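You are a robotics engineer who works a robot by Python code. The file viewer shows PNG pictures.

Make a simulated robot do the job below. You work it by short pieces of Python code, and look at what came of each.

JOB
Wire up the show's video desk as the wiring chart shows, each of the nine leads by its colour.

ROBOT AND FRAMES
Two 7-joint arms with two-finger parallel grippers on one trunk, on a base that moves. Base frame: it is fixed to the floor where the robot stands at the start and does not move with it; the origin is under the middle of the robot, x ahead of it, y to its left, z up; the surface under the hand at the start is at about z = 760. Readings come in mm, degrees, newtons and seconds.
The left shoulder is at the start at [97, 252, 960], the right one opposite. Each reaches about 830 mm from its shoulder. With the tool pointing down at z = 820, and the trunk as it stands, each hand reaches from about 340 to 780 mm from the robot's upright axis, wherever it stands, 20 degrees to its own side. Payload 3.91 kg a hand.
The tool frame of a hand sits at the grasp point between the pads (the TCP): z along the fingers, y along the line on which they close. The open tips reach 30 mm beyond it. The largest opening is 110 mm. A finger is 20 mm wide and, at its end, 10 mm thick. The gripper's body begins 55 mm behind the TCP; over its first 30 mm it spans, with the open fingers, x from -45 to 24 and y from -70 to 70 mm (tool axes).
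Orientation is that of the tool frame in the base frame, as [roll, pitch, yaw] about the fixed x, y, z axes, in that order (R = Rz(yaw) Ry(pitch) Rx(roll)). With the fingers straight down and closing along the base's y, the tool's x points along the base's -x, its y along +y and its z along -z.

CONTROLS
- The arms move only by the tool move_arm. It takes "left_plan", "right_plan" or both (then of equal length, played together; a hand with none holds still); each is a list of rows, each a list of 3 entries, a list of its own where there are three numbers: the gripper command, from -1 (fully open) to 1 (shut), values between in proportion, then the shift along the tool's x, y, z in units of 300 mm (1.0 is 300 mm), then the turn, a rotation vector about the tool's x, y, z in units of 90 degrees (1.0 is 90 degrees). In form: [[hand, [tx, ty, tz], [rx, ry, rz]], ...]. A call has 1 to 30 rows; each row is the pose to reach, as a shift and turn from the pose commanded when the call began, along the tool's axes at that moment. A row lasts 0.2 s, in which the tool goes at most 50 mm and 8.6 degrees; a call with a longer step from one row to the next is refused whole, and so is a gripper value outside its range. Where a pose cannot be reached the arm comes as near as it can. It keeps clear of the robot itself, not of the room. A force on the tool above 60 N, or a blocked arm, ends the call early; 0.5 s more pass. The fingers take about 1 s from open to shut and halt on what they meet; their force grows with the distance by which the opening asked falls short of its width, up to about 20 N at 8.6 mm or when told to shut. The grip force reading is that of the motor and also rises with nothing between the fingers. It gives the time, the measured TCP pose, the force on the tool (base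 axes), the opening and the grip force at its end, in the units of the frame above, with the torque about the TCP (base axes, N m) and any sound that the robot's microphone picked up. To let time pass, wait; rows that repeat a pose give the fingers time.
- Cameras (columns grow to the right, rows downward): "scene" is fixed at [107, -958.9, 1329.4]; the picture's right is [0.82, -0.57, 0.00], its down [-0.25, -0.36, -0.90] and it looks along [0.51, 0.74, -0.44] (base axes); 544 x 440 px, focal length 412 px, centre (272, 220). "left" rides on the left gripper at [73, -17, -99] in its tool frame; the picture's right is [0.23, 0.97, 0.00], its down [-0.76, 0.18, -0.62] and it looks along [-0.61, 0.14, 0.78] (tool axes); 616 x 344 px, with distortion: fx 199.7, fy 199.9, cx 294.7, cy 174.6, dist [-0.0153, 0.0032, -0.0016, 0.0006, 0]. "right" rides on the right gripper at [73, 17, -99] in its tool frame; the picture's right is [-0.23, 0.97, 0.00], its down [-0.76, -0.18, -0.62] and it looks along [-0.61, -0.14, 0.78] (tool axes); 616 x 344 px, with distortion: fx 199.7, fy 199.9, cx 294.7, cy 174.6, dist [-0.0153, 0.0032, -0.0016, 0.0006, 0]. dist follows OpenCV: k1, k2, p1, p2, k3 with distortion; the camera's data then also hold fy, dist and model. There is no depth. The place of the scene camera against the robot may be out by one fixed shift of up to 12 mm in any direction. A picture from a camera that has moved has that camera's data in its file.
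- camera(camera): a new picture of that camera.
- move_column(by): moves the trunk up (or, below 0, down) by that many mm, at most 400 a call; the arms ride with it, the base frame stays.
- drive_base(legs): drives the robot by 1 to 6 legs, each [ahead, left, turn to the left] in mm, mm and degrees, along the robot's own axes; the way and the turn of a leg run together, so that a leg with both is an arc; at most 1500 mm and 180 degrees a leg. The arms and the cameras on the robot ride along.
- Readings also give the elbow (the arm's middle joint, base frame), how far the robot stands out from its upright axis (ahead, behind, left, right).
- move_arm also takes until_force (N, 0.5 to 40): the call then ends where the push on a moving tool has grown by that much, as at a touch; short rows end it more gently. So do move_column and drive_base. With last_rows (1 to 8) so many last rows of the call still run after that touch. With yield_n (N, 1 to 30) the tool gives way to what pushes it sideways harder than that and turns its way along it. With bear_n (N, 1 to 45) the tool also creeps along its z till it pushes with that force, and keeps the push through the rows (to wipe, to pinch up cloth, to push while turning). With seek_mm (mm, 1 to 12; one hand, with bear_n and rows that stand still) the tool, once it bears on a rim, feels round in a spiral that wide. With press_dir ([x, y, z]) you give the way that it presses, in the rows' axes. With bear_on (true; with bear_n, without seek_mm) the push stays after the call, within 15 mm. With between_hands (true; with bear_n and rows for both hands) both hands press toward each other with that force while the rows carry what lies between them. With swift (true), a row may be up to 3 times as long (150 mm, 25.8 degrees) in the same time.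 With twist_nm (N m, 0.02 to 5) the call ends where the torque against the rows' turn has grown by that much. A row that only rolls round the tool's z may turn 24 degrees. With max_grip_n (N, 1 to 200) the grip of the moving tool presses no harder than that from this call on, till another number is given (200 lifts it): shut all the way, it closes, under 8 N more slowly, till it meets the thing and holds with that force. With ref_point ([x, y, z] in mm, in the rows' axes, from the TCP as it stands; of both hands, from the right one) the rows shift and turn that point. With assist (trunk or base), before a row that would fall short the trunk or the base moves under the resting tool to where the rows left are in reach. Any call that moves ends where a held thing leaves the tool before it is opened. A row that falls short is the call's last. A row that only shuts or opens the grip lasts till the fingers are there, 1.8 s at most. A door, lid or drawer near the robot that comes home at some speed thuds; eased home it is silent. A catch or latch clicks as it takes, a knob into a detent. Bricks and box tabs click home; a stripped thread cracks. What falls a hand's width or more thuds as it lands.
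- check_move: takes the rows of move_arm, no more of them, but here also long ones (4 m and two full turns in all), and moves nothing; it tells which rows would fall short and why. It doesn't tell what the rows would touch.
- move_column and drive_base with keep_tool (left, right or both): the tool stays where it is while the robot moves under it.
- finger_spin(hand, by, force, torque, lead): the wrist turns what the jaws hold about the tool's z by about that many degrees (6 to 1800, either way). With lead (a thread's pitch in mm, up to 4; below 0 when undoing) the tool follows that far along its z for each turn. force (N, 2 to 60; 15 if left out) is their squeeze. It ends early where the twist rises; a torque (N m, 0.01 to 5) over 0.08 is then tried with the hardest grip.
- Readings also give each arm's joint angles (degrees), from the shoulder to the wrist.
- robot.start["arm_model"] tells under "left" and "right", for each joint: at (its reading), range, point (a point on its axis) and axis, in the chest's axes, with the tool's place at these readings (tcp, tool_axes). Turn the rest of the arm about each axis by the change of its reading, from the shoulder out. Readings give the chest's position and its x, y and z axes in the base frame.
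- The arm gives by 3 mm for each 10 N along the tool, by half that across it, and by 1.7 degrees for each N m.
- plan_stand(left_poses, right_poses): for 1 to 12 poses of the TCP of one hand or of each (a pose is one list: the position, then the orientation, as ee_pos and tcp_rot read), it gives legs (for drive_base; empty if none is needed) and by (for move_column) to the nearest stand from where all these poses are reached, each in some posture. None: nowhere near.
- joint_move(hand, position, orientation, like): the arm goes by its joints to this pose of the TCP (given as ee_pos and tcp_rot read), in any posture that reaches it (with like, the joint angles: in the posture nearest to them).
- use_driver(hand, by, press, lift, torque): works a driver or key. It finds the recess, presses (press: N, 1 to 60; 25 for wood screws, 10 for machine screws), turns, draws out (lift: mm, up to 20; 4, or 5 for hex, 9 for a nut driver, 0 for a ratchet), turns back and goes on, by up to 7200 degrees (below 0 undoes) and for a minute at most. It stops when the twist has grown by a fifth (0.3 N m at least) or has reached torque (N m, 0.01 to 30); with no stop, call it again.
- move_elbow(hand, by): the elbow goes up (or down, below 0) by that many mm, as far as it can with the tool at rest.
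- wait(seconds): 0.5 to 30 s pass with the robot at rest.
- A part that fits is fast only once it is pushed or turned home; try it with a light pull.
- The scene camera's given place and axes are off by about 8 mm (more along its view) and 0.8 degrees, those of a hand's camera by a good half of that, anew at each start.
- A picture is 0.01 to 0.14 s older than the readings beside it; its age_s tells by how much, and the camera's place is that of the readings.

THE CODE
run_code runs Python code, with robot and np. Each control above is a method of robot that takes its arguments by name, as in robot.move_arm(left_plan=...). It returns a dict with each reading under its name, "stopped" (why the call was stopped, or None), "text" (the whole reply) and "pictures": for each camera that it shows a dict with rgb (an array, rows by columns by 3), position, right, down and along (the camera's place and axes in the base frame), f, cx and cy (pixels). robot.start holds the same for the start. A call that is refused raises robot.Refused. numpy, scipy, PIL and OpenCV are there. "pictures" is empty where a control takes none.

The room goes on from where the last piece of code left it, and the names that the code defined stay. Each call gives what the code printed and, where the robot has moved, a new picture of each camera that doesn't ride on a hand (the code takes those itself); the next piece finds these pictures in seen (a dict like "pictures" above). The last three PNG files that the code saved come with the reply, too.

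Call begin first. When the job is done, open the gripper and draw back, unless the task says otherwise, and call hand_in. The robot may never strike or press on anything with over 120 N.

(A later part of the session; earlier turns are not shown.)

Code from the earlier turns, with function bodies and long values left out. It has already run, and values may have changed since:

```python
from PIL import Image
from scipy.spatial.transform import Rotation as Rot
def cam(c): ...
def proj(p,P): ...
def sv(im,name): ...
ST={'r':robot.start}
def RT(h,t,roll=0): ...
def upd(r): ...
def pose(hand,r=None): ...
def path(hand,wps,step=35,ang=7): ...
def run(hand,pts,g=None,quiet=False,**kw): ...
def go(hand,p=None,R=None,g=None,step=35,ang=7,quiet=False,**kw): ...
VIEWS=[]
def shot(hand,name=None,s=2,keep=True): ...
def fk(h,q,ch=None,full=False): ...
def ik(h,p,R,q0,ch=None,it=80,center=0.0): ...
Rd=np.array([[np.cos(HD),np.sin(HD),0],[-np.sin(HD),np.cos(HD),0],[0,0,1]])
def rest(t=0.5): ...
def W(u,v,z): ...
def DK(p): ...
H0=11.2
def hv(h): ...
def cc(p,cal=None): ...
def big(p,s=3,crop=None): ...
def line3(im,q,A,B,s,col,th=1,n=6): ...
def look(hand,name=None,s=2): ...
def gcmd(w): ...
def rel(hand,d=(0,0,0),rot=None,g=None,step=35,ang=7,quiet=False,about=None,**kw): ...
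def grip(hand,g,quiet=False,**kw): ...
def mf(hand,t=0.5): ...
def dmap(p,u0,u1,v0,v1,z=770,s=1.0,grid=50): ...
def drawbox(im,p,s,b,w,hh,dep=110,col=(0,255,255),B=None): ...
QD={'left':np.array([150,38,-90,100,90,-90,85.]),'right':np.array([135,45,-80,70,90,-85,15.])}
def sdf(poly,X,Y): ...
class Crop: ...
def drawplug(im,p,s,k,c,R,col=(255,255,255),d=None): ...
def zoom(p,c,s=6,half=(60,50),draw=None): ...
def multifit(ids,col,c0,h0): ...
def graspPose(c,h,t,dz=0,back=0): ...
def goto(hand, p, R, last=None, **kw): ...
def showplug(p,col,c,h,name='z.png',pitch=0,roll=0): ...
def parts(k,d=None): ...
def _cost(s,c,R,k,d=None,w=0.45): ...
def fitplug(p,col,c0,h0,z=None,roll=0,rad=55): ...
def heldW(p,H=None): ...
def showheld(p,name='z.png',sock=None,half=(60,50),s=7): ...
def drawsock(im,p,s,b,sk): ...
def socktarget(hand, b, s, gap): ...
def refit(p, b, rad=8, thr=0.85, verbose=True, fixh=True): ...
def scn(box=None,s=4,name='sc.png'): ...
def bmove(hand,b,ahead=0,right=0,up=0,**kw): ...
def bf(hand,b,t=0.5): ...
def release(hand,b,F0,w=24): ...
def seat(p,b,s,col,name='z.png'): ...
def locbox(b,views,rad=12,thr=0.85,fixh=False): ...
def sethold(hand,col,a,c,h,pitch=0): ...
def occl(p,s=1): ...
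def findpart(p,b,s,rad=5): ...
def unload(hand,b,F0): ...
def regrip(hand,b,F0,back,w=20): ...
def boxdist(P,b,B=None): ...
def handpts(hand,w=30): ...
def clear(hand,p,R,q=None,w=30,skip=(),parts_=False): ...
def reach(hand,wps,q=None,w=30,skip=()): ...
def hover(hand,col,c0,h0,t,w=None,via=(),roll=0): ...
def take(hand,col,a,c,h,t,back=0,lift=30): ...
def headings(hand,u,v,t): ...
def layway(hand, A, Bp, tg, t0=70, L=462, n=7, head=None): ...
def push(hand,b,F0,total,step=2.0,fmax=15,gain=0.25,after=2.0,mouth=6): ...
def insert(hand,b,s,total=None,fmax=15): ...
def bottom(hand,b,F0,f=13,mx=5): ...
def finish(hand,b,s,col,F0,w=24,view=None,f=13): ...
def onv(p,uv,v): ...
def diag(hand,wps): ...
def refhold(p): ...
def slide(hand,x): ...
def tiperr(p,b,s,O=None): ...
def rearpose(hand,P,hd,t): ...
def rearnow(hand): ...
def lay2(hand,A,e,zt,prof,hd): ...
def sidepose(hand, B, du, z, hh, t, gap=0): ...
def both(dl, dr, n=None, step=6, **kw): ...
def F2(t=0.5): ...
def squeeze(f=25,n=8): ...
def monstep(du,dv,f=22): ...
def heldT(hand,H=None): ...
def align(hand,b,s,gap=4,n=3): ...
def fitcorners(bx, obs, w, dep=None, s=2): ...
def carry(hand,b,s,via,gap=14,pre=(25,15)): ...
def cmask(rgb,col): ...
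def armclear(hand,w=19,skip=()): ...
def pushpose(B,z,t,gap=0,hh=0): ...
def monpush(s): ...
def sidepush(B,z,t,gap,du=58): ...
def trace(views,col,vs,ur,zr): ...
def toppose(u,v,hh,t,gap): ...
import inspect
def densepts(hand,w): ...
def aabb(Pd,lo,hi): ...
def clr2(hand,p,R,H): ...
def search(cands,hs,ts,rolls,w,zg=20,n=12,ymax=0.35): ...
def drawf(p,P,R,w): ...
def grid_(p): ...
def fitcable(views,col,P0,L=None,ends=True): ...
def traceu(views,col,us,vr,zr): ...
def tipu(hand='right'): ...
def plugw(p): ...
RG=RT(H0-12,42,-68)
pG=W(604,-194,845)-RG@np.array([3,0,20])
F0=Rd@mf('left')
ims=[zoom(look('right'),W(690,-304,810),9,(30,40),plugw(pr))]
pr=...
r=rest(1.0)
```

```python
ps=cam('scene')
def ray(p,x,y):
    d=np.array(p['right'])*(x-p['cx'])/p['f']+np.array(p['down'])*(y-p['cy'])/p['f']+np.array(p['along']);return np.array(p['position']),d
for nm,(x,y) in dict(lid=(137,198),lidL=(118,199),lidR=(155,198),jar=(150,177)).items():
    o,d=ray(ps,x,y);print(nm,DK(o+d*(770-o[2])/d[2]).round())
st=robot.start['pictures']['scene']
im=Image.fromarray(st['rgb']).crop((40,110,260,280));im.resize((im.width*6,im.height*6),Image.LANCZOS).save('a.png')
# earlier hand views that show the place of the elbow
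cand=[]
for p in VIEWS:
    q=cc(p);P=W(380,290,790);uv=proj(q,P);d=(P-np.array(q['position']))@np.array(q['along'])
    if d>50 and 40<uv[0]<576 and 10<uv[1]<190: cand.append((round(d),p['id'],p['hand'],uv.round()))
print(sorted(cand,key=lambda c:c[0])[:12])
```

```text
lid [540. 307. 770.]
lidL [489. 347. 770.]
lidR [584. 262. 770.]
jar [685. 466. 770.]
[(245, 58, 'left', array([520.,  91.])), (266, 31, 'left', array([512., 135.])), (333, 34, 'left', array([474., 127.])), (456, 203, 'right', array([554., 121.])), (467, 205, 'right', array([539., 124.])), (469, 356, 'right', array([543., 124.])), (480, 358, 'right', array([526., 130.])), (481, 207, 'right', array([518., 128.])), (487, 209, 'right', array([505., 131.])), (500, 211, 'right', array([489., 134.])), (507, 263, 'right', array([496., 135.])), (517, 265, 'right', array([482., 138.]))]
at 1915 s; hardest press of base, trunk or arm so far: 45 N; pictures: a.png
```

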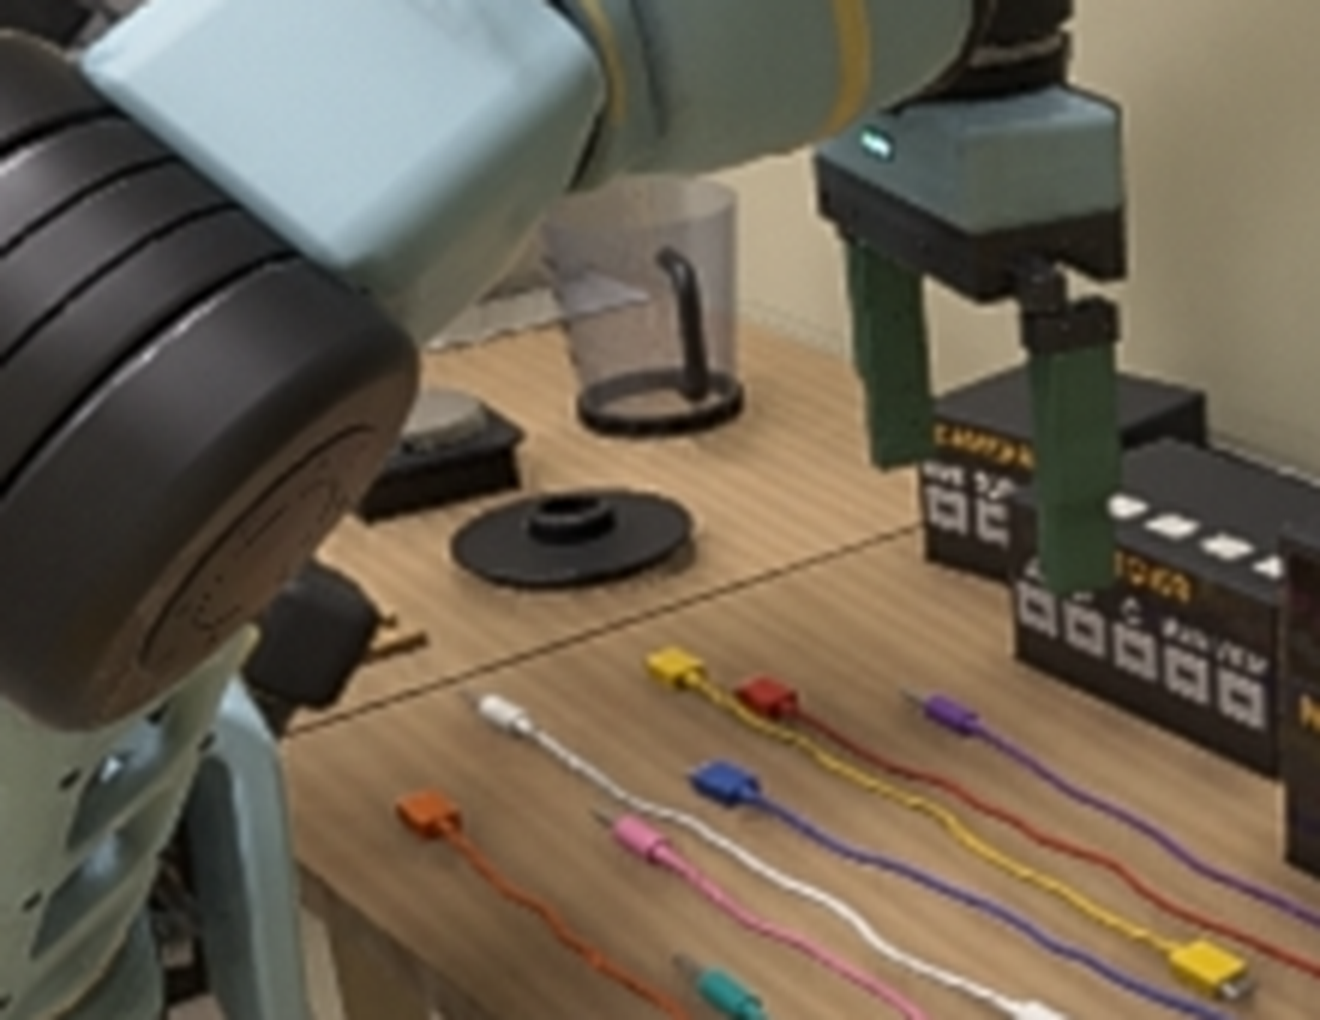

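```python
ims=[]
for i in(58,31,34):
    p=VIEWS[i];im=big(p,2);q=cc(p)
    for z in (763,):
        for a in np.arange(0,360,15):
            c=W(342,260,z);line3(im,q,c+hv(a)*60,c+hv(a+15)*60,2,(0,255,255))
    line3(im,q,W(342,260,763),W(342,260,827),2,(255,255,0));ims.append(im)
sv(ims[0],'a.png');sv(ims[1],'b.png');sv(ims[2],'c.png')
```

```text
at 1915 s; hardest press of base, trunk or arm so far: 45 N; pictures: a.png, b.png, c.png
```

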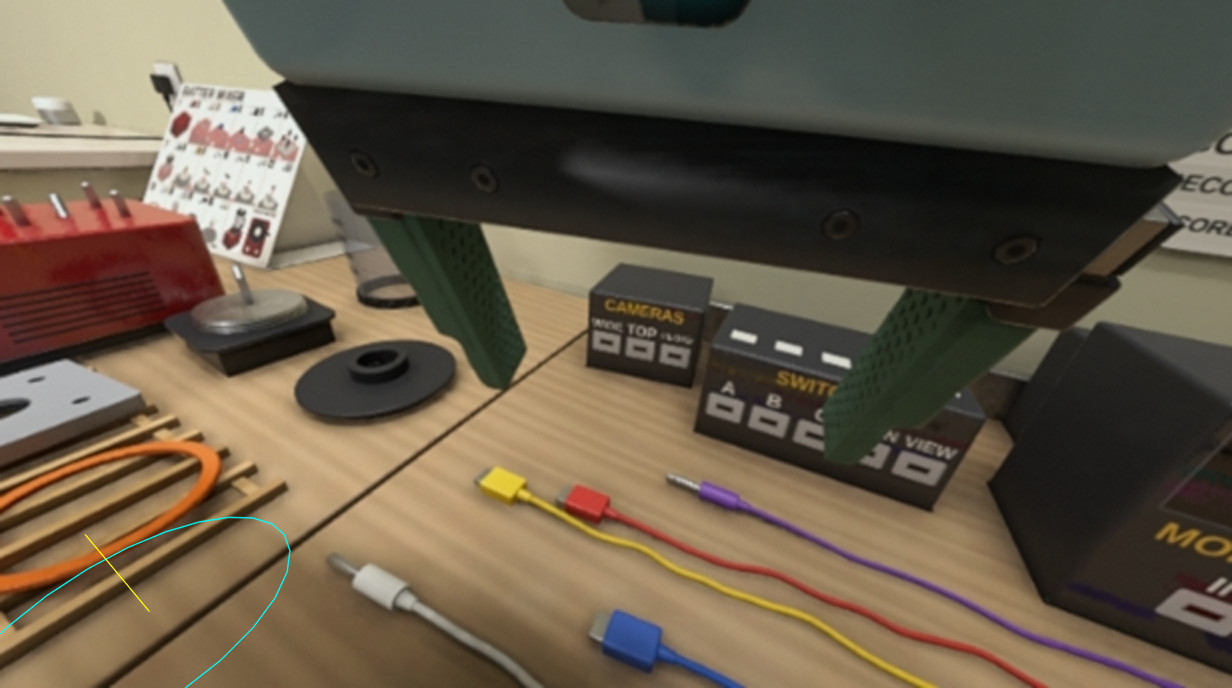

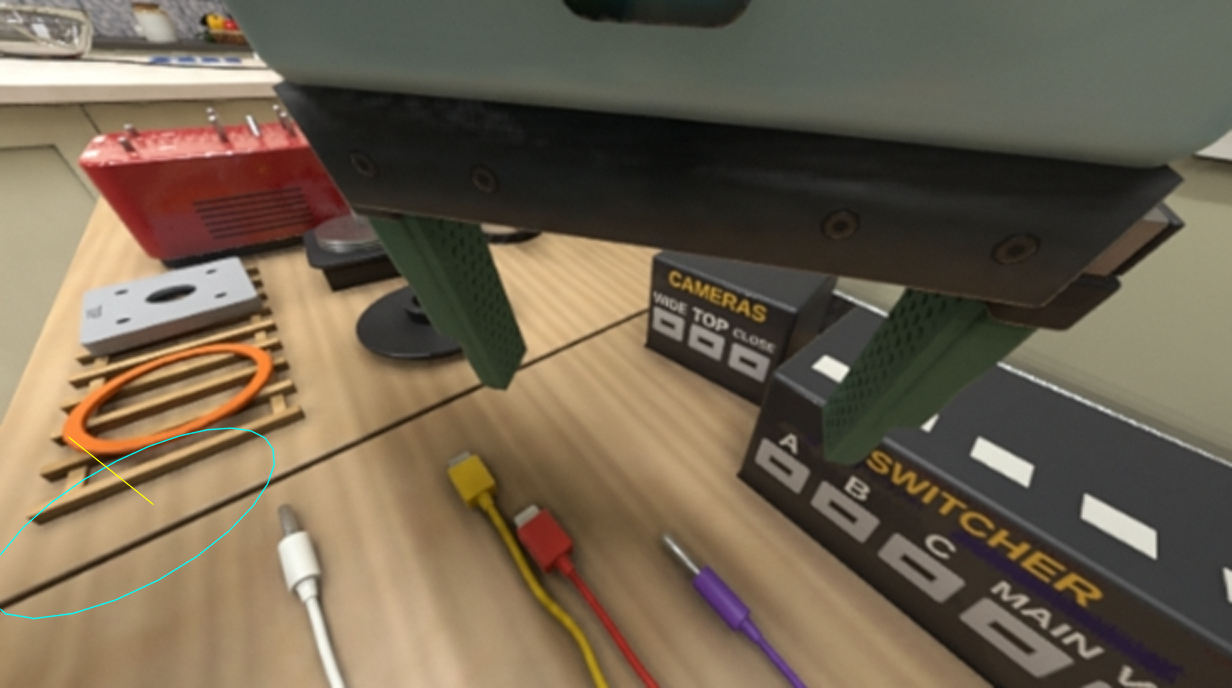

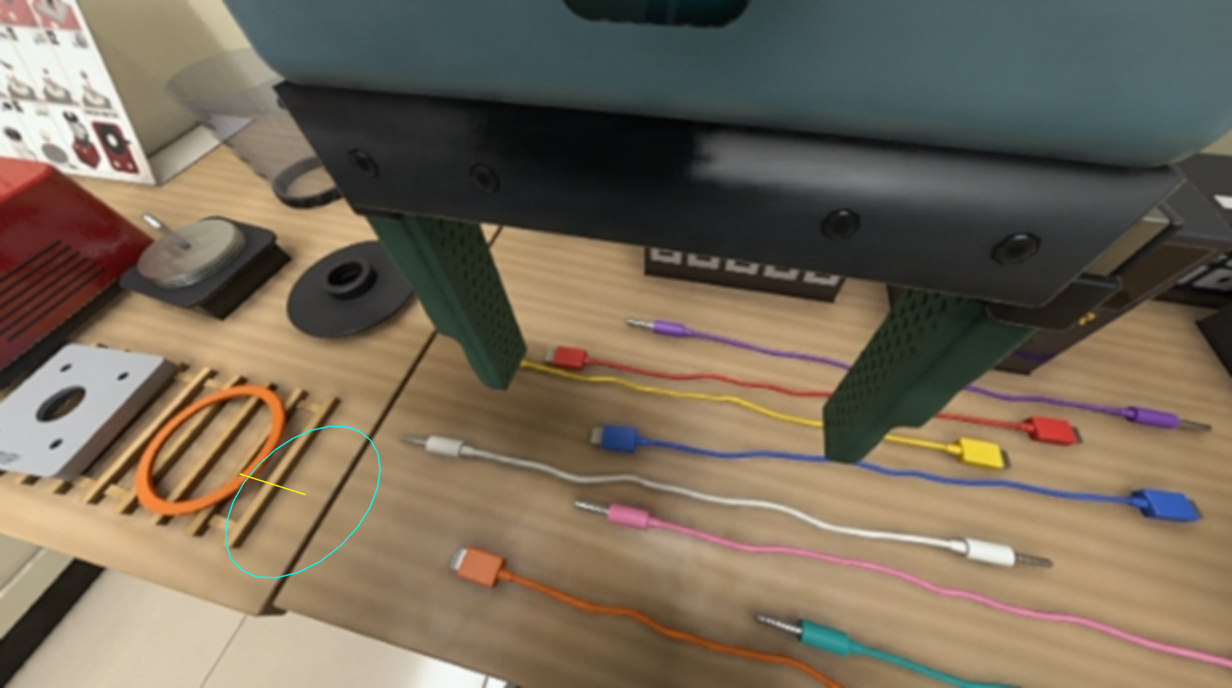

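```python
def news(r): print([l for l in r['text'].split('\n') if any(k in l for k in('lean','_elbow','hardest','stop','robot x','bump'))])
r=grip('left',gcmd(26),quiet=True);news(r)
r=upd(robot.drive_base(legs=[[0,-15,0]]));news(r)
r=rest(0.5);news(r);print(DK(pose('left')[0]),DK(np.array(r['left_elbow'])),r['left_mean force'])
pl=shot('left','l.png',2)
```

```text
['left_elbow: [284.9, 324.1, 829.8]', 'right_elbow: [475.6, -441.3, 1038.0]', 'the left forearm leant on something, up to 14 N', 'robot x, y, heading: [31.5, -100.1, 11.3]', 'hardest press of base, trunk or arm so far: 45 N', 'stops so far: 1']
['left_elbow: [291.6, 311.6, 830.1]', 'right_elbow: [478.0, -457.4, 1033.5]', 'the left forearm leant on something, up to 17 N', 'robot x, y, heading: [28.5, -112.5, 11.5]', 'hardest press of base, trunk or arm so far: 45 N', 'stops so far: 1']
['left_elbow: [291.6, 311.6, 830.1]', 'right_elbow: [478.0, -457.4, 1033.5]', 'robot x, y, heading: [28.5, -112.6, 11.5]', 'hardest press of base, trunk or arm so far: 45 N', 'stops so far: 1']
[ 561.11 -173.39  872.2 ] [346.57 249.03 830.1 ] [0.34, 0.42, 0.16]
at 1917 s; hardest press of base, trunk or arm so far: 45 N; pictures: scene, l.png
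```

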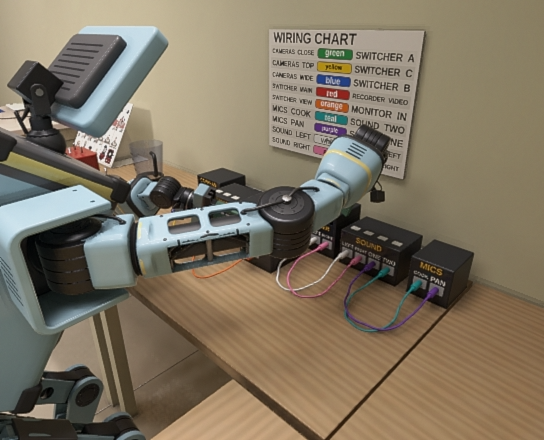

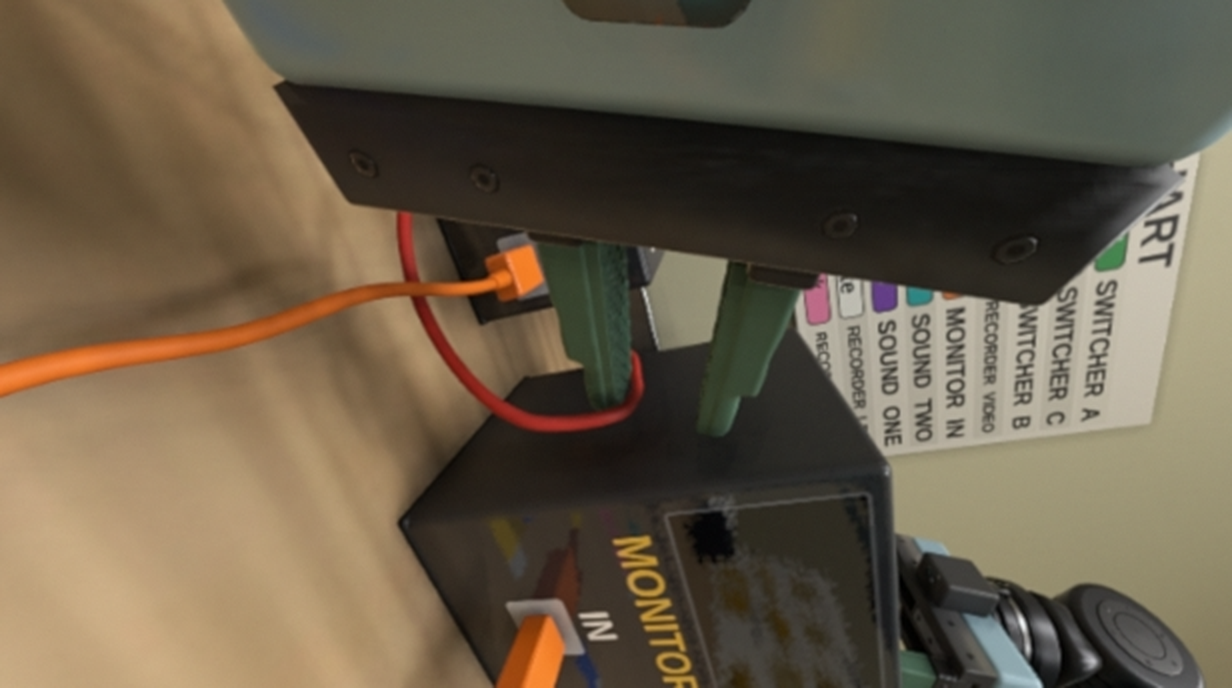

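```python
for k in range(3):
    r=upd(robot.move_column(by=25,keep_tool='both'));news(r)
    print(DK(pose('left')[0]).round(),'elbow',DK(np.array(r['left_elbow'])).round(),'right',DK(pose('right')[0]).round(),r['stopped'])
    if r['stopped'] or 'leant' in r['text'] or DK(np.array(r['left_elbow']))[1]>254: break
```

```text
['left_elbow: [276.9, 311.7, 844.9]', 'right_elbow: [474.0, -457.4, 1051.1]', 'robot x, y, heading: [28.5, -112.6, 11.5]', 'hardest press of base, trunk or arm so far: 45 N', 'stops so far: 1']
[ 561. -173.  871.] elbow [332. 252. 845.] right [ 681. -439.  931.] None
['left_elbow: [268.4, 308.7, 864.2]', 'right_elbow: [475.3, -452.7, 1061.3]', 'robot x, y, heading: [28.5, -112.6, 11.5]', 'hardest press of base, trunk or arm so far: 45 N', 'stops so far: 1']
[ 561. -174.  872.] elbow [323. 251. 864.] right [ 682. -439.  931.] None
['left_elbow: [261.6, 307.1, 879.5]', 'right_elbow: [467.2, -453.5, 1072.1]', 'robot x, y, heading: [28.5, -112.6, 11.5]', 'hardest press of base, trunk or arm so far: 45 N', 'stops so far: 1']
[ 561. -174.  871.] elbow [316. 250. 880.] right [ 682. -439.  931.] None
at 1921 s; hardest press of base, trunk or arm so far: 45 N; pictures: scene
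```

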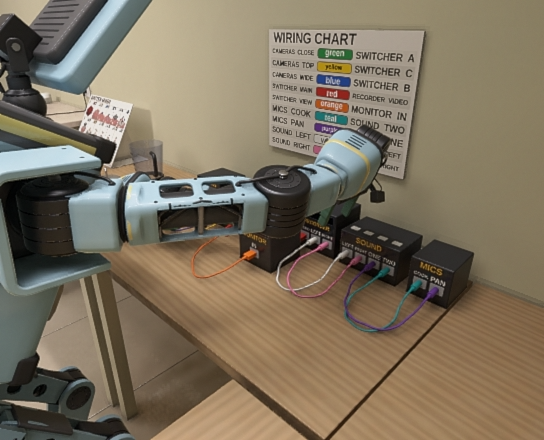

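```python
def elb(h='left'): return DK(np.array(ST['r'][h+'_elbow'])).round()
r=upd(robot.move_column(by=35,keep_tool='both'));print(elb(),r['stopped'],'leant' in r['text'])
r=upd(robot.drive_base(legs=[[0,-35,0]],keep_tool='left'));print(elb(),r['stopped'],'leant' in r['text'],DK(pose('left')[0]).round(),DK(pose('right')[0]).round())
p0,R0=pose('left')
r=rel('left',-R0[:,2]*18+W(0,0,-6),step=5,quiet=True);print(elb(),r['stopped'],'leant' in r['text'])
pl=look('left','l.png',2)
```

```text
[308. 243. 906.] None False
[298. 247. 919.] None False [ 560. -171.  873.] [ 682. -472.  932.]
[291. 259. 920.] None False
at 1925 s; hardest press of base, trunk or arm so far: 45 N; pictures: scene, l.png
```

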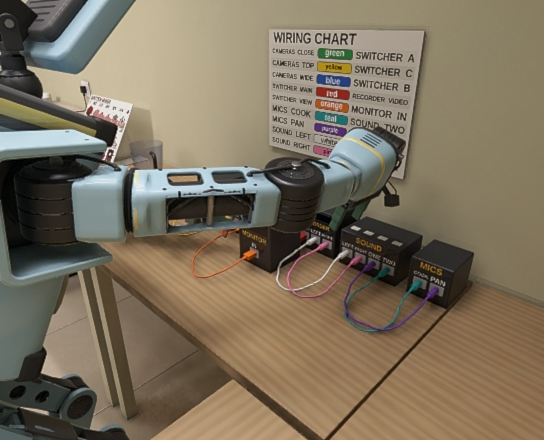

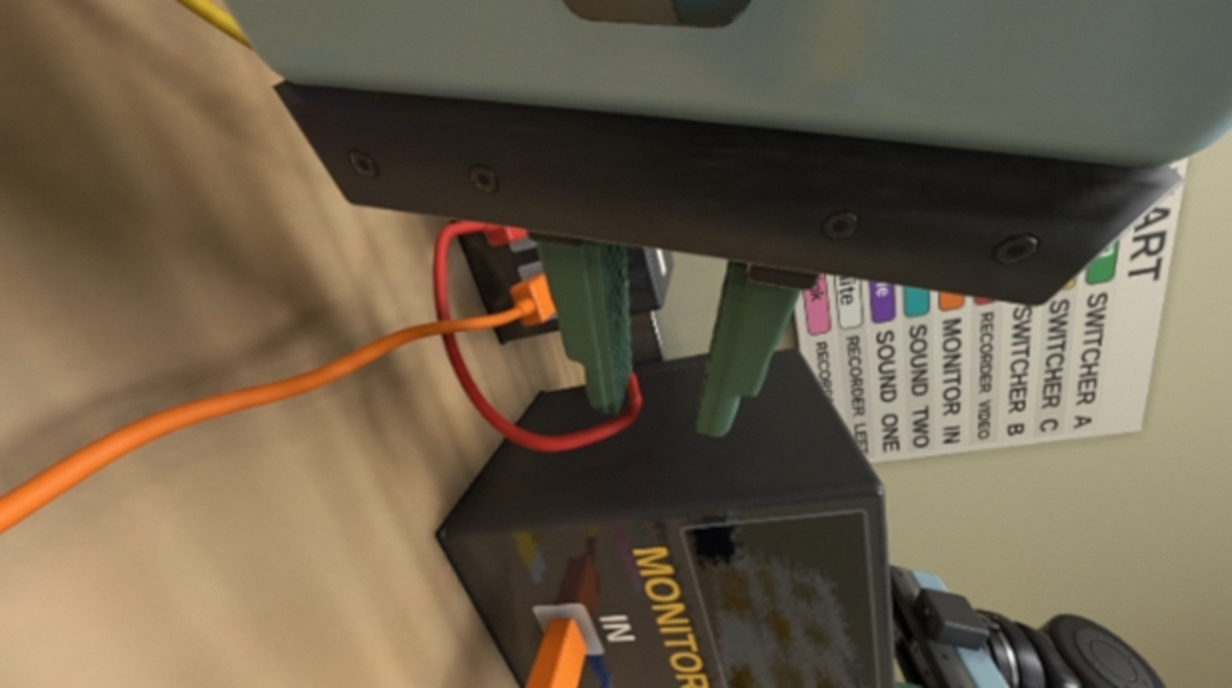

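```python
r=rel('left',W(0,0,-20),step=5,quiet=True,until_force=3);print(elb(),r['stopped'],'leant' in r['text'])
r=rel('left',-R0[:,2]*15+W(0,0,-4),step=5,quiet=True,until_force=3);print(elb(),r['stopped'],'leant' in r['text'])
pl=look('left','l.png',2);print(DK(pose('left')[0]))
```

```text
[284. 254. 915.] None False
[280. 267. 912.] None False
[ 543.07 -145.56  851.6 ]
at 1928 s; hardest press of base, trunk or arm so far: 45 N; pictures: scene, l.png
```

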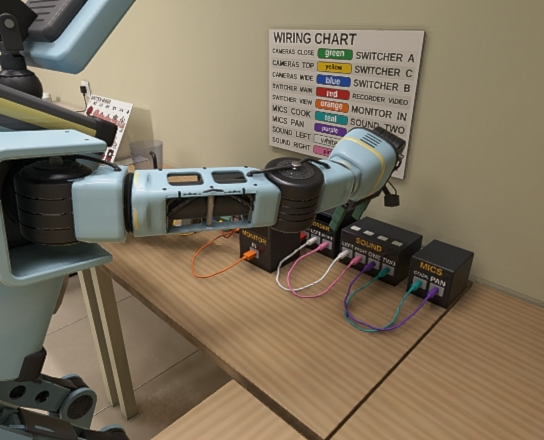

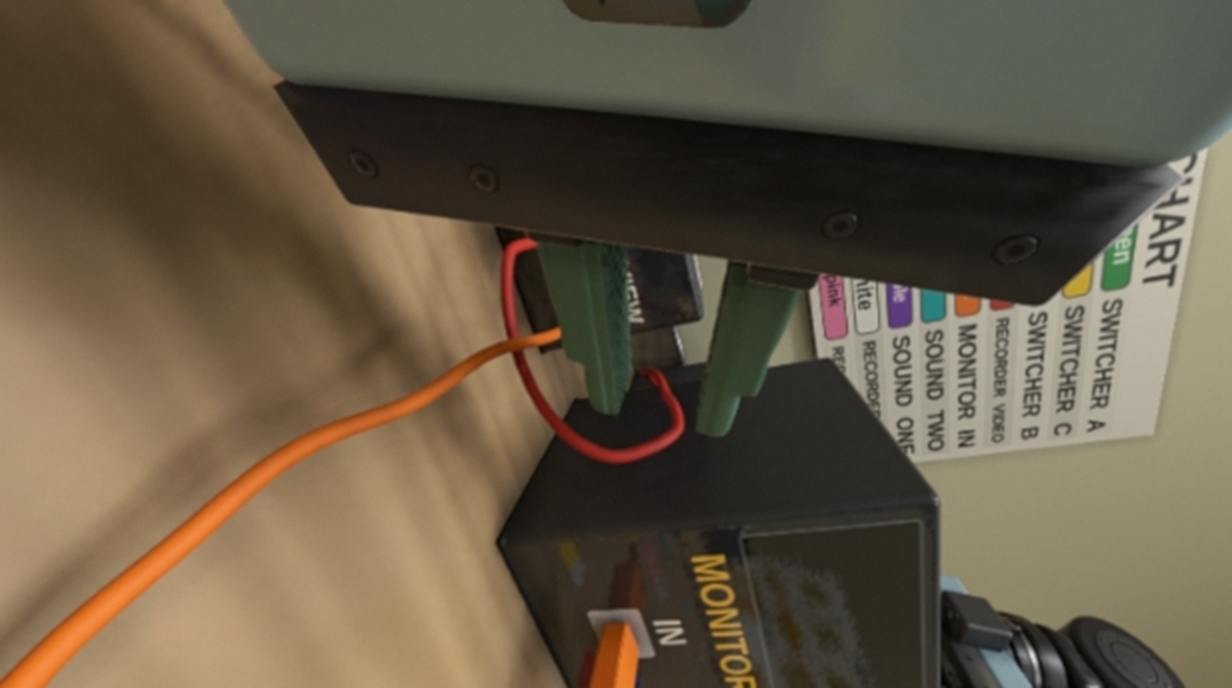

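```python
def sgo(hand,wps,step=20,ang=6,n=4,**kw):
    pts=path(hand,wps,step,ang)
    for i in range(0,len(pts),n):
        r=run(hand,pts[i:i+n],quiet=True,**kw)
        if r['stopped'] or 'leant' in r['text'] or elb(hand)[2]<880:
            print('HALT',r['stopped'],'leant' in r['text'],elb(hand));return False
    print(hand,DK(pose(hand)[0]).round(),'elbow',elb(hand));return True
ok=sgo('left',[(W(533,-136,862),R0),(W(530,-135,920),R0),(W(520,-110,950),RT(H0-35,30,-10)),(W(480,0,990),RT(H0-20,25,0))],n=2)
if ok:
    grip('left',-1,quiet=True,max_grip_n=200)
    p=VIEWS[34];print(DK(p['tp']),Rot.from_matrix(p['tR']).as_euler('xyz',degrees=True));p=VIEWS[31];print(DK(p['tp']),Rot.from_matrix(p['tR']).as_euler('xyz',degrees=True))
    print(DK(np.array(ST['r']['chest position'])))
```

```text
left [479.   2. 990.] elbow [ 320.  327. 1142.]
[ 398.9   -29.99 1000.47] [ 179.95   -5.01 -168.8 ]
[540.04  29.78 931.07] [ 179.89   14.87 -133.76]
[  60.61 -150.03 1129.7 ]
at 1939 s; hardest press of base, trunk or arm so far: 45 N; pictures: scene
```

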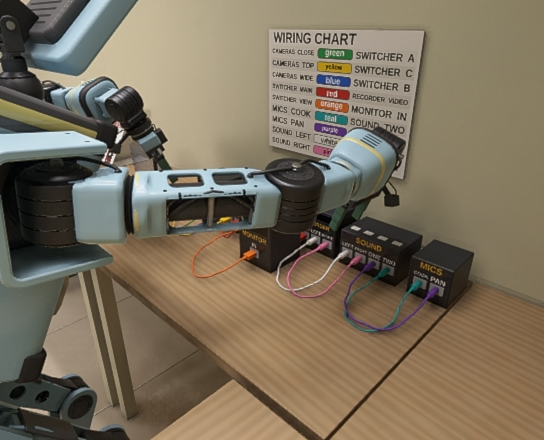

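```python
p31=VIEWS[31]
wl=[(W(520,30,950),RT(H0+20,15))]
if reach('left',wl,w=110) and sgo('left',wl):
    pl=look('left','l.png',2)
    sv(np.hstack([dmap(p31,270,620,200,520,z=772,s=2.2),dmap(pl,270,620,200,520,z=772,s=2.2)]),'a.png')
```

```text
reach err 0.0 margin 18.2 clear (105.0, 'sw', 'hand[-10 -65  27]') [520.  30. 950.] q [123.  40. -93. 112.  78. -89.  92.]
left [520.  29. 949.] elbow [ 347.  295. 1129.]
at 1942 s; hardest press of base, trunk or arm so far: 45 N; pictures: scene, l.png, a.png
```

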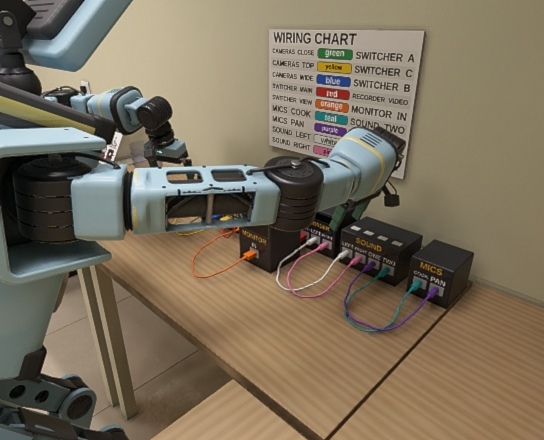

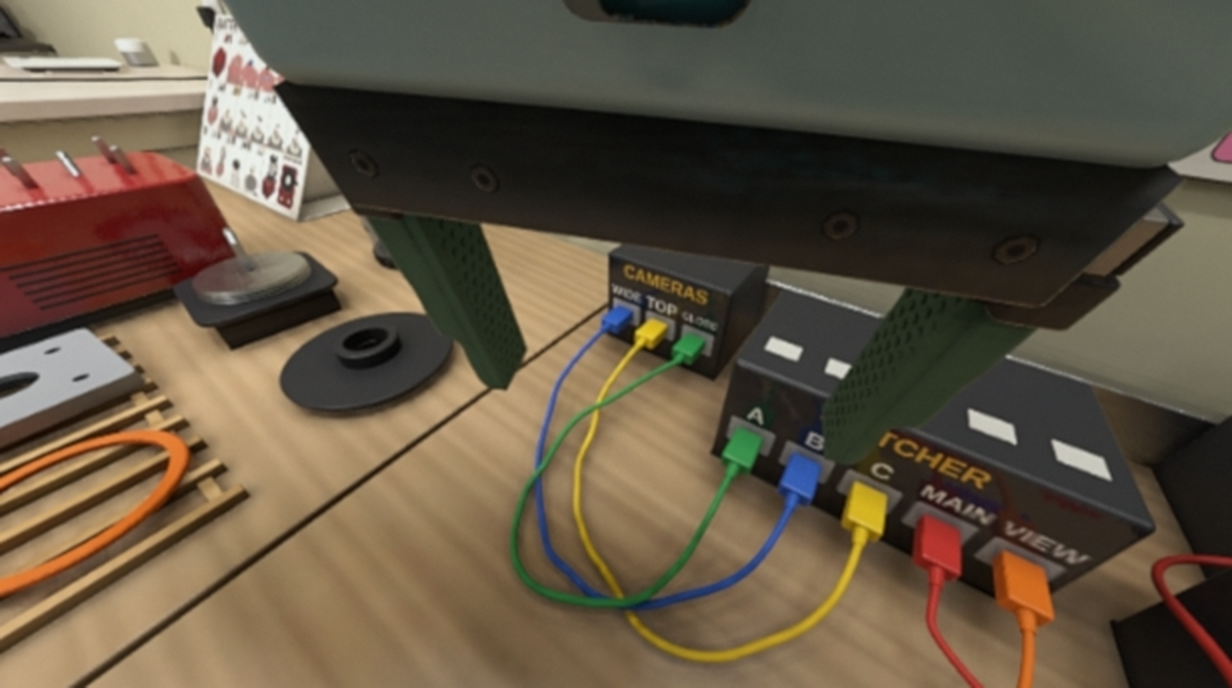

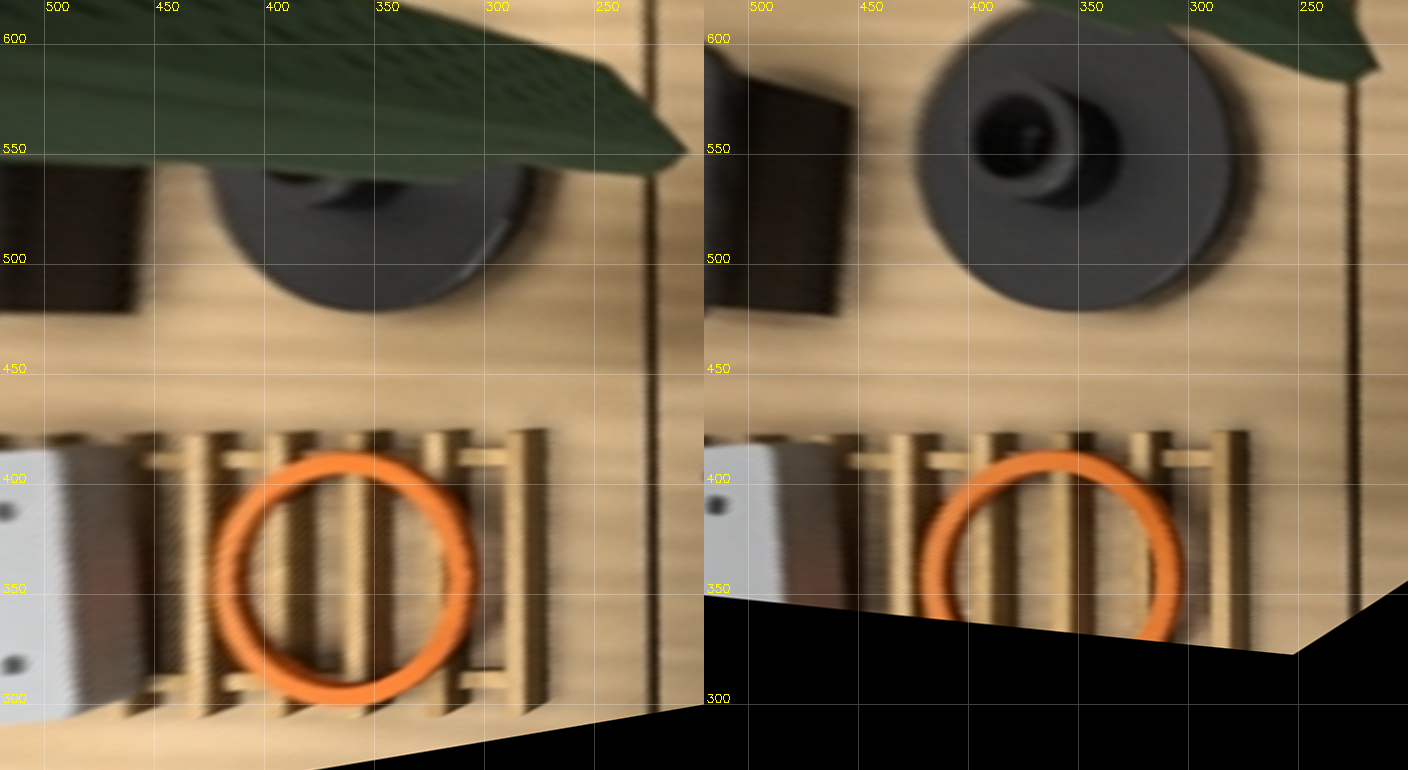

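```python
ps=cam('scene')
for nm,(x,y) in dict(corner=(233,380),edgeL=(152,437),edgeR=(324,437),deskfront=(240,358)).items():
    o,d=ray(ps,x,y);print(nm,DK(o+d*(762-o[2])/d[2]).round())
r=rest();print([l for l in r['text'].split('\n') if any(k in l for k in('robot x','stands','trunk','chest'))])
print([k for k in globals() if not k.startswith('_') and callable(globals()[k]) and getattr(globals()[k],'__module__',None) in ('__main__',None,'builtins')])
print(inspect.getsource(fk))
```

```text
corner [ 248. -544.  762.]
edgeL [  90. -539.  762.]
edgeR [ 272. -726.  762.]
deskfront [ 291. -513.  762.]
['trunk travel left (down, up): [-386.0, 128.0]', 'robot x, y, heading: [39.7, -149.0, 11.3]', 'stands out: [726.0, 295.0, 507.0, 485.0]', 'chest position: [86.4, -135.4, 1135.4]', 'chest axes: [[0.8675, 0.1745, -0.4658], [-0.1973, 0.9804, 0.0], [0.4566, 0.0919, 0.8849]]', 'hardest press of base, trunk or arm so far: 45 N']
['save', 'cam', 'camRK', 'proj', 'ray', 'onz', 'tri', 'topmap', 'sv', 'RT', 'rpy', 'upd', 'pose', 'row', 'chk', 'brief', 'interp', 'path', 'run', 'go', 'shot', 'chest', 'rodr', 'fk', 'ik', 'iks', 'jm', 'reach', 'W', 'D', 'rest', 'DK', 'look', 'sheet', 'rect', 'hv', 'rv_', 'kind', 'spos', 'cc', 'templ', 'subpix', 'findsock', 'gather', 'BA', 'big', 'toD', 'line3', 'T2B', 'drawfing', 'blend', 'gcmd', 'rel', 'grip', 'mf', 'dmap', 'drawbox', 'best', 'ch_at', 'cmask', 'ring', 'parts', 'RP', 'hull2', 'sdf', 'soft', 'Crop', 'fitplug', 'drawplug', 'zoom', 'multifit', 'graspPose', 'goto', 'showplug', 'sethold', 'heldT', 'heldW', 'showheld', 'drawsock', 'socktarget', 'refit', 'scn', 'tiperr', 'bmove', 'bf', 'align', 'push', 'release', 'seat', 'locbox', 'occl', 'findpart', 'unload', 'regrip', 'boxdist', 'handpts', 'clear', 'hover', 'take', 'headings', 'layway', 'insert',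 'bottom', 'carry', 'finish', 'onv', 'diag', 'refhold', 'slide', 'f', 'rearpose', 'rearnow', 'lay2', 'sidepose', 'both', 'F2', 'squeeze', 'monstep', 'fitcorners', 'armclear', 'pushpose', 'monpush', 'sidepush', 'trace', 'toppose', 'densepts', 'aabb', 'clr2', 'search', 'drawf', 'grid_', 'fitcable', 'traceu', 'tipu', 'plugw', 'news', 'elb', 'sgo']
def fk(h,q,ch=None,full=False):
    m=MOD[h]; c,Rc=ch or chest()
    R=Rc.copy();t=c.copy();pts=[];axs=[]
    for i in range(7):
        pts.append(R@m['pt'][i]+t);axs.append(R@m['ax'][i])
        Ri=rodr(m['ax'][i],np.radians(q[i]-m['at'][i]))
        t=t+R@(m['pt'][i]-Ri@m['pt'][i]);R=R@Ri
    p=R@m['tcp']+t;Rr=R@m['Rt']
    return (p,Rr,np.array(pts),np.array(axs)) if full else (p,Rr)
at 1942 s; hardest press of base, trunk or arm so far: 45 N; pictures: scene
```

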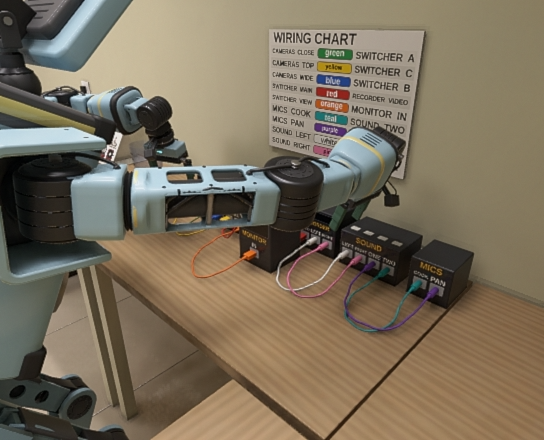

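```python
def micpose(u,v,h,t=30,du=14,z=832):
    R=RT(H0+h,t);return W(u,v,z)+hv(H0+h)*du,R
MP=[(725,-671,0),(660,-671,0),(605,-662,-3),(585,-635,-8),(577,-607,-12)]
res=robot.plan_stand(right_poses=[list(micpose(*m)[0])+list(Rot.from_matrix(micpose(*m)[1]).as_euler('xyz',degrees=True)) for m in MP]);print(res['text'] if 'text' in res else res)
```

```text
legs: [[150.0, 0.0, 0.0]]
by: 0.0
at 1942 s; hardest press of base, trunk or arm so far: 45 N; pictures: scene
```

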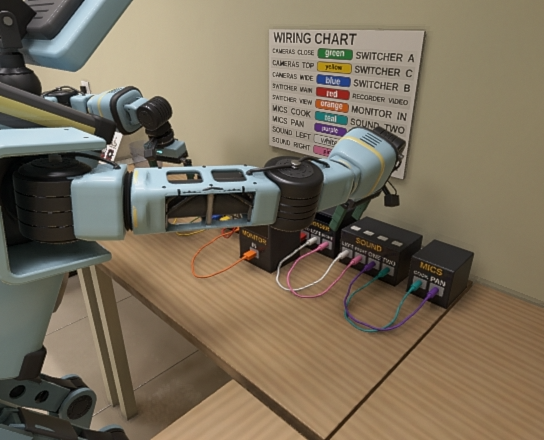

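```python
Rc_low=np.array([[0.8056,0.1636,-0.5694],[-0.1969,0.9804,0.0031],[0.5588,0.1096,0.822]]).T
U_,_,Vt_=np.linalg.svd(Rc_low);Rc_low=U_@Vt_;c_low=np.array([98.3-31.5,-88.8+100.1,1031.7])
def chlow(u,v,dh=0):
    Rz=Rot.from_euler('z',dh,degrees=True).as_matrix();return W(u,v,0)+Rz@c_low,Rz@Rc_low
for st_ in((10,-154,0),(10,-190,0),(40,-154,0),(40,-190,0),(10,-154,-12),(30,-170,-12),(60,-190,0)):
    ch=chlow(*st_);q=QD['right'];o=[]
    for m in MP:
        p,R=micpose(*m);q,e,mg=ik('right',p,R,q,ch,it=60,center=0.1);o.append((round(e,1),round(mg),tuple(DK(fk('right',q,ch,True)[2][3]).round().astype(int).tolist())))
    print(st_,o[0],o[2],o[4])
```

```text
(10, -154, 0) (np.float64(0.0), 46, (337, -636, 995)) (np.float64(0.0), 53, (221, -716, 996)) (np.float64(0.0), 40, (217, -718, 993))
(10, -190, 0) (np.float64(0.0), 52, (335, -674, 994)) (np.float64(0.0), 50, (229, -749, 995)) (np.float64(0.0), 37, (232, -747, 991))
(40, -154, 0) (np.float64(0.0), 53, (335, -666, 995)) (np.float64(0.0), 48, (223, -727, 1001)) (np.float64(0.0), 34, (221, -727, 998))
(40, -190, 0) (np.float64(0.0), 53, (337, -701, 995)) (np.float64(0.0), 43, (233, -759, 999)) (np.float64(0.0), 30, (238, -757, 995))
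(10, -154, -12) (np.float64(16.3), 1, (357, -527, 1009)) (np.float64(107.4), 0, (349, -548, 1022)) (np.float64(160.9), 0, (360, -515, 1026))
(30, -170, -12) (np.float64(0.0), 32, (340, -617, 997)) (np.float64(0.0), 50, (223, -726, 986)) (np.float64(0.0), 43, (221, -726, 982))
(60, -190, 0) (np.float64(0.0), 53, (338, -715, 996)) (np.float64(0.0), 39, (235, -765, 1003)) (np.float64(0.0), 26, (242, -763, 998))
at 1942 s; hardest press of base, trunk or arm so far: 45 N; pictures: none, as the robot has not moved
```

```python
wl=[(W(480,40,1010),RT(H0-20,25))]
if reach('left',wl,w=110): sgo('left',wl)
wr=[(W(620,-500,960),RT(H0+65,22)),(W(560,-600,980),RT(H0+10,25))]
if reach('right',wr,w=80): sgo('right',wr)
for k in range(3):
    r=upd(robot.move_column(by=-35,keep_tool='both'));print(elb('left'),elb('right'),r['stopped'],'leant' in r['text'],DK(np.array(r['chest position'])).round())
    if r['stopped']: break
grip('right',-1,quiet=True,max_grip_n=200)
wr=[(W(630,-640,930),RT(H0,15))]
if reach('right',wr,w=110): sgo('right',wr)
pr=look('right');im=big(pr,2);drawbox(im,pr,2,'mic',100,100,115);drawbox(im,pr,2,'snd',170,100,115);sv(im,'r.png')
sv(dmap(pr,440,760,-760,-420,z=766,s=2.4),'a.png')
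```

```text
reach err 0.0 margin 16.1 clear (121.7, 'sw', 'hand[-10 -65  27]') [513.  31. 960.] q [124.  54. -87. 128.  78. -80.  55.]
left [ 481.   38. 1009.] elbow [ 295.  353. 1148.]
reach err 0.0 margin 27.3 clear (49.0, 'snd', 'hand[ 10 -50  27]') [ 667. -480.  940.] q [111.  75. -75. 101.  83. -74.  16.]
right [ 558. -601.  980.] elbow [ 193. -719. 1107.]
[ 299.  351. 1129.] [ 199. -719. 1079.] None False [  66. -151. 1096.]
[ 302.  346. 1108.] [ 202. -715. 1055.] None False [  73. -152. 1062.]
[ 311.  343. 1090.] [ 213. -715. 1030.] None False [  77. -152. 1030.]
reach err 0.0 margin 23.1 clear (88.9, 'snd', 'hand[-10  65  27]') [ 630. -640.  930.] q [125.  60. -73.  74.  82. -92.  12.]
right [ 630. -640.  931.] elbow [ 290. -675. 1022.]
at 1956 s; hardest press of base, trunk or arm so far: 45 N; pictures: scene, r.png, a.png
```

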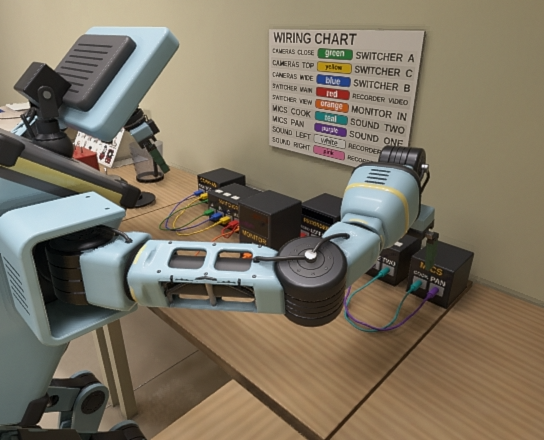

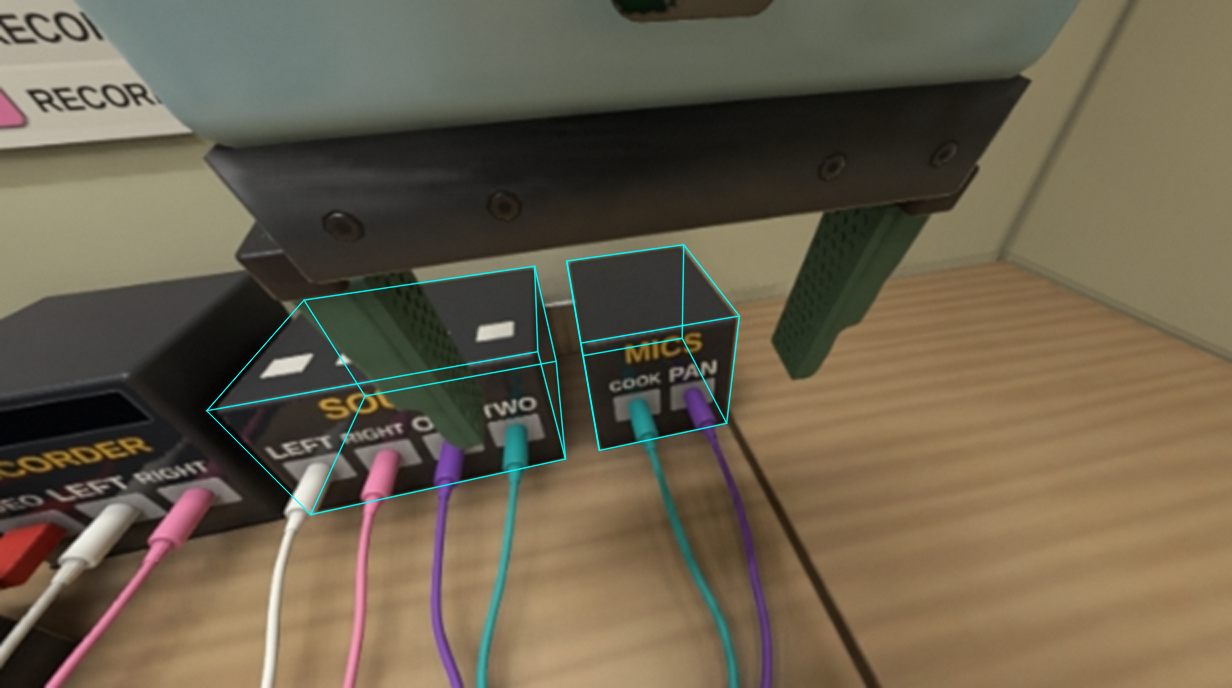

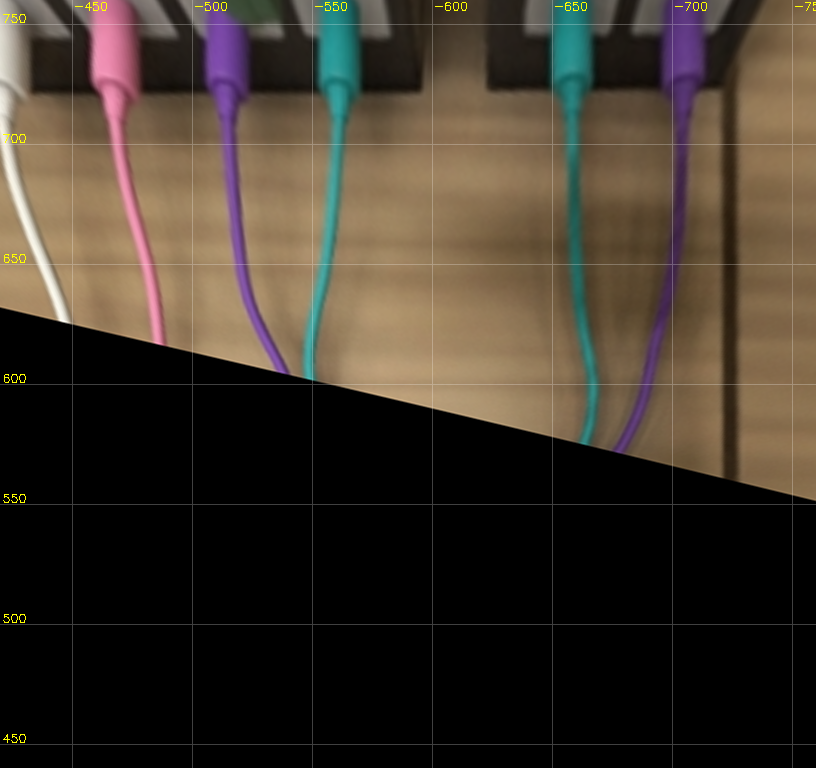

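```python
Hd=densepts('right',110)
for du,z,t in((14,832,30),(10,835,30),(8,835,35),(12,830,38),(6,838,30)):
    p,R=micpose(725,-671.4,0,t,du,z);P=p+Hd[:,:3]@R.T
    print(du,z,t,{b:round(float((boxdist(P,b)-Hd[:,3]).min()),1) for b in('mic','snd')},'plugs',round(float((aabb(P@Rd.T,(660,-700,780),(725,-560,808))-Hd[:,3]).min()),1))
pM,RM=micpose(725,-671.4,0,35,12,832)
wr=[(pM+W(-50,0,35),RM)]
if reach('right',wr,w=110): sgo('right',wr)
pr=look('right');im=big(pr,2);drawbox(im,pr,2,'mic',100,100,115);drawbox(im,pr,2,'snd',170,100,115);drawf(pr,pM,RM,110)(im,2);sv(im,'r.png')
```

```text
14 832 30 {'mic': 5.0, 'snd': 0.8} plugs 14.1
10 835 30 {'mic': 5.0, 'snd': 1.5} plugs 12.2
8 835 35 {'mic': 5.0, 'snd': 1.6} plugs 12.0
12 830 38 {'mic': 5.0, 'snd': 0.8} plugs 13.1
6 838 30 {'mic': 5.0, 'snd': 2.3} plugs 10.2
reach err 0.0 margin 27.9 clear (15.3, 'mic', 'hand[-10  55  27]') [ 687. -671.  867.] q [112.  63. -69.  72.  76. -63.   9.]
right [ 687. -671.  868.] elbow [ 273. -685.  987.]
code19:10: RuntimeWarning: invalid value encountered in cast
  cv2.polylines(im,[np.round(d*16).astype(np.int32)],False,col,th,cv2.LINE_AA,4)
at 1958 s; hardest press of base, trunk or arm so far: 45 N; pictures: scene, r.png
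```

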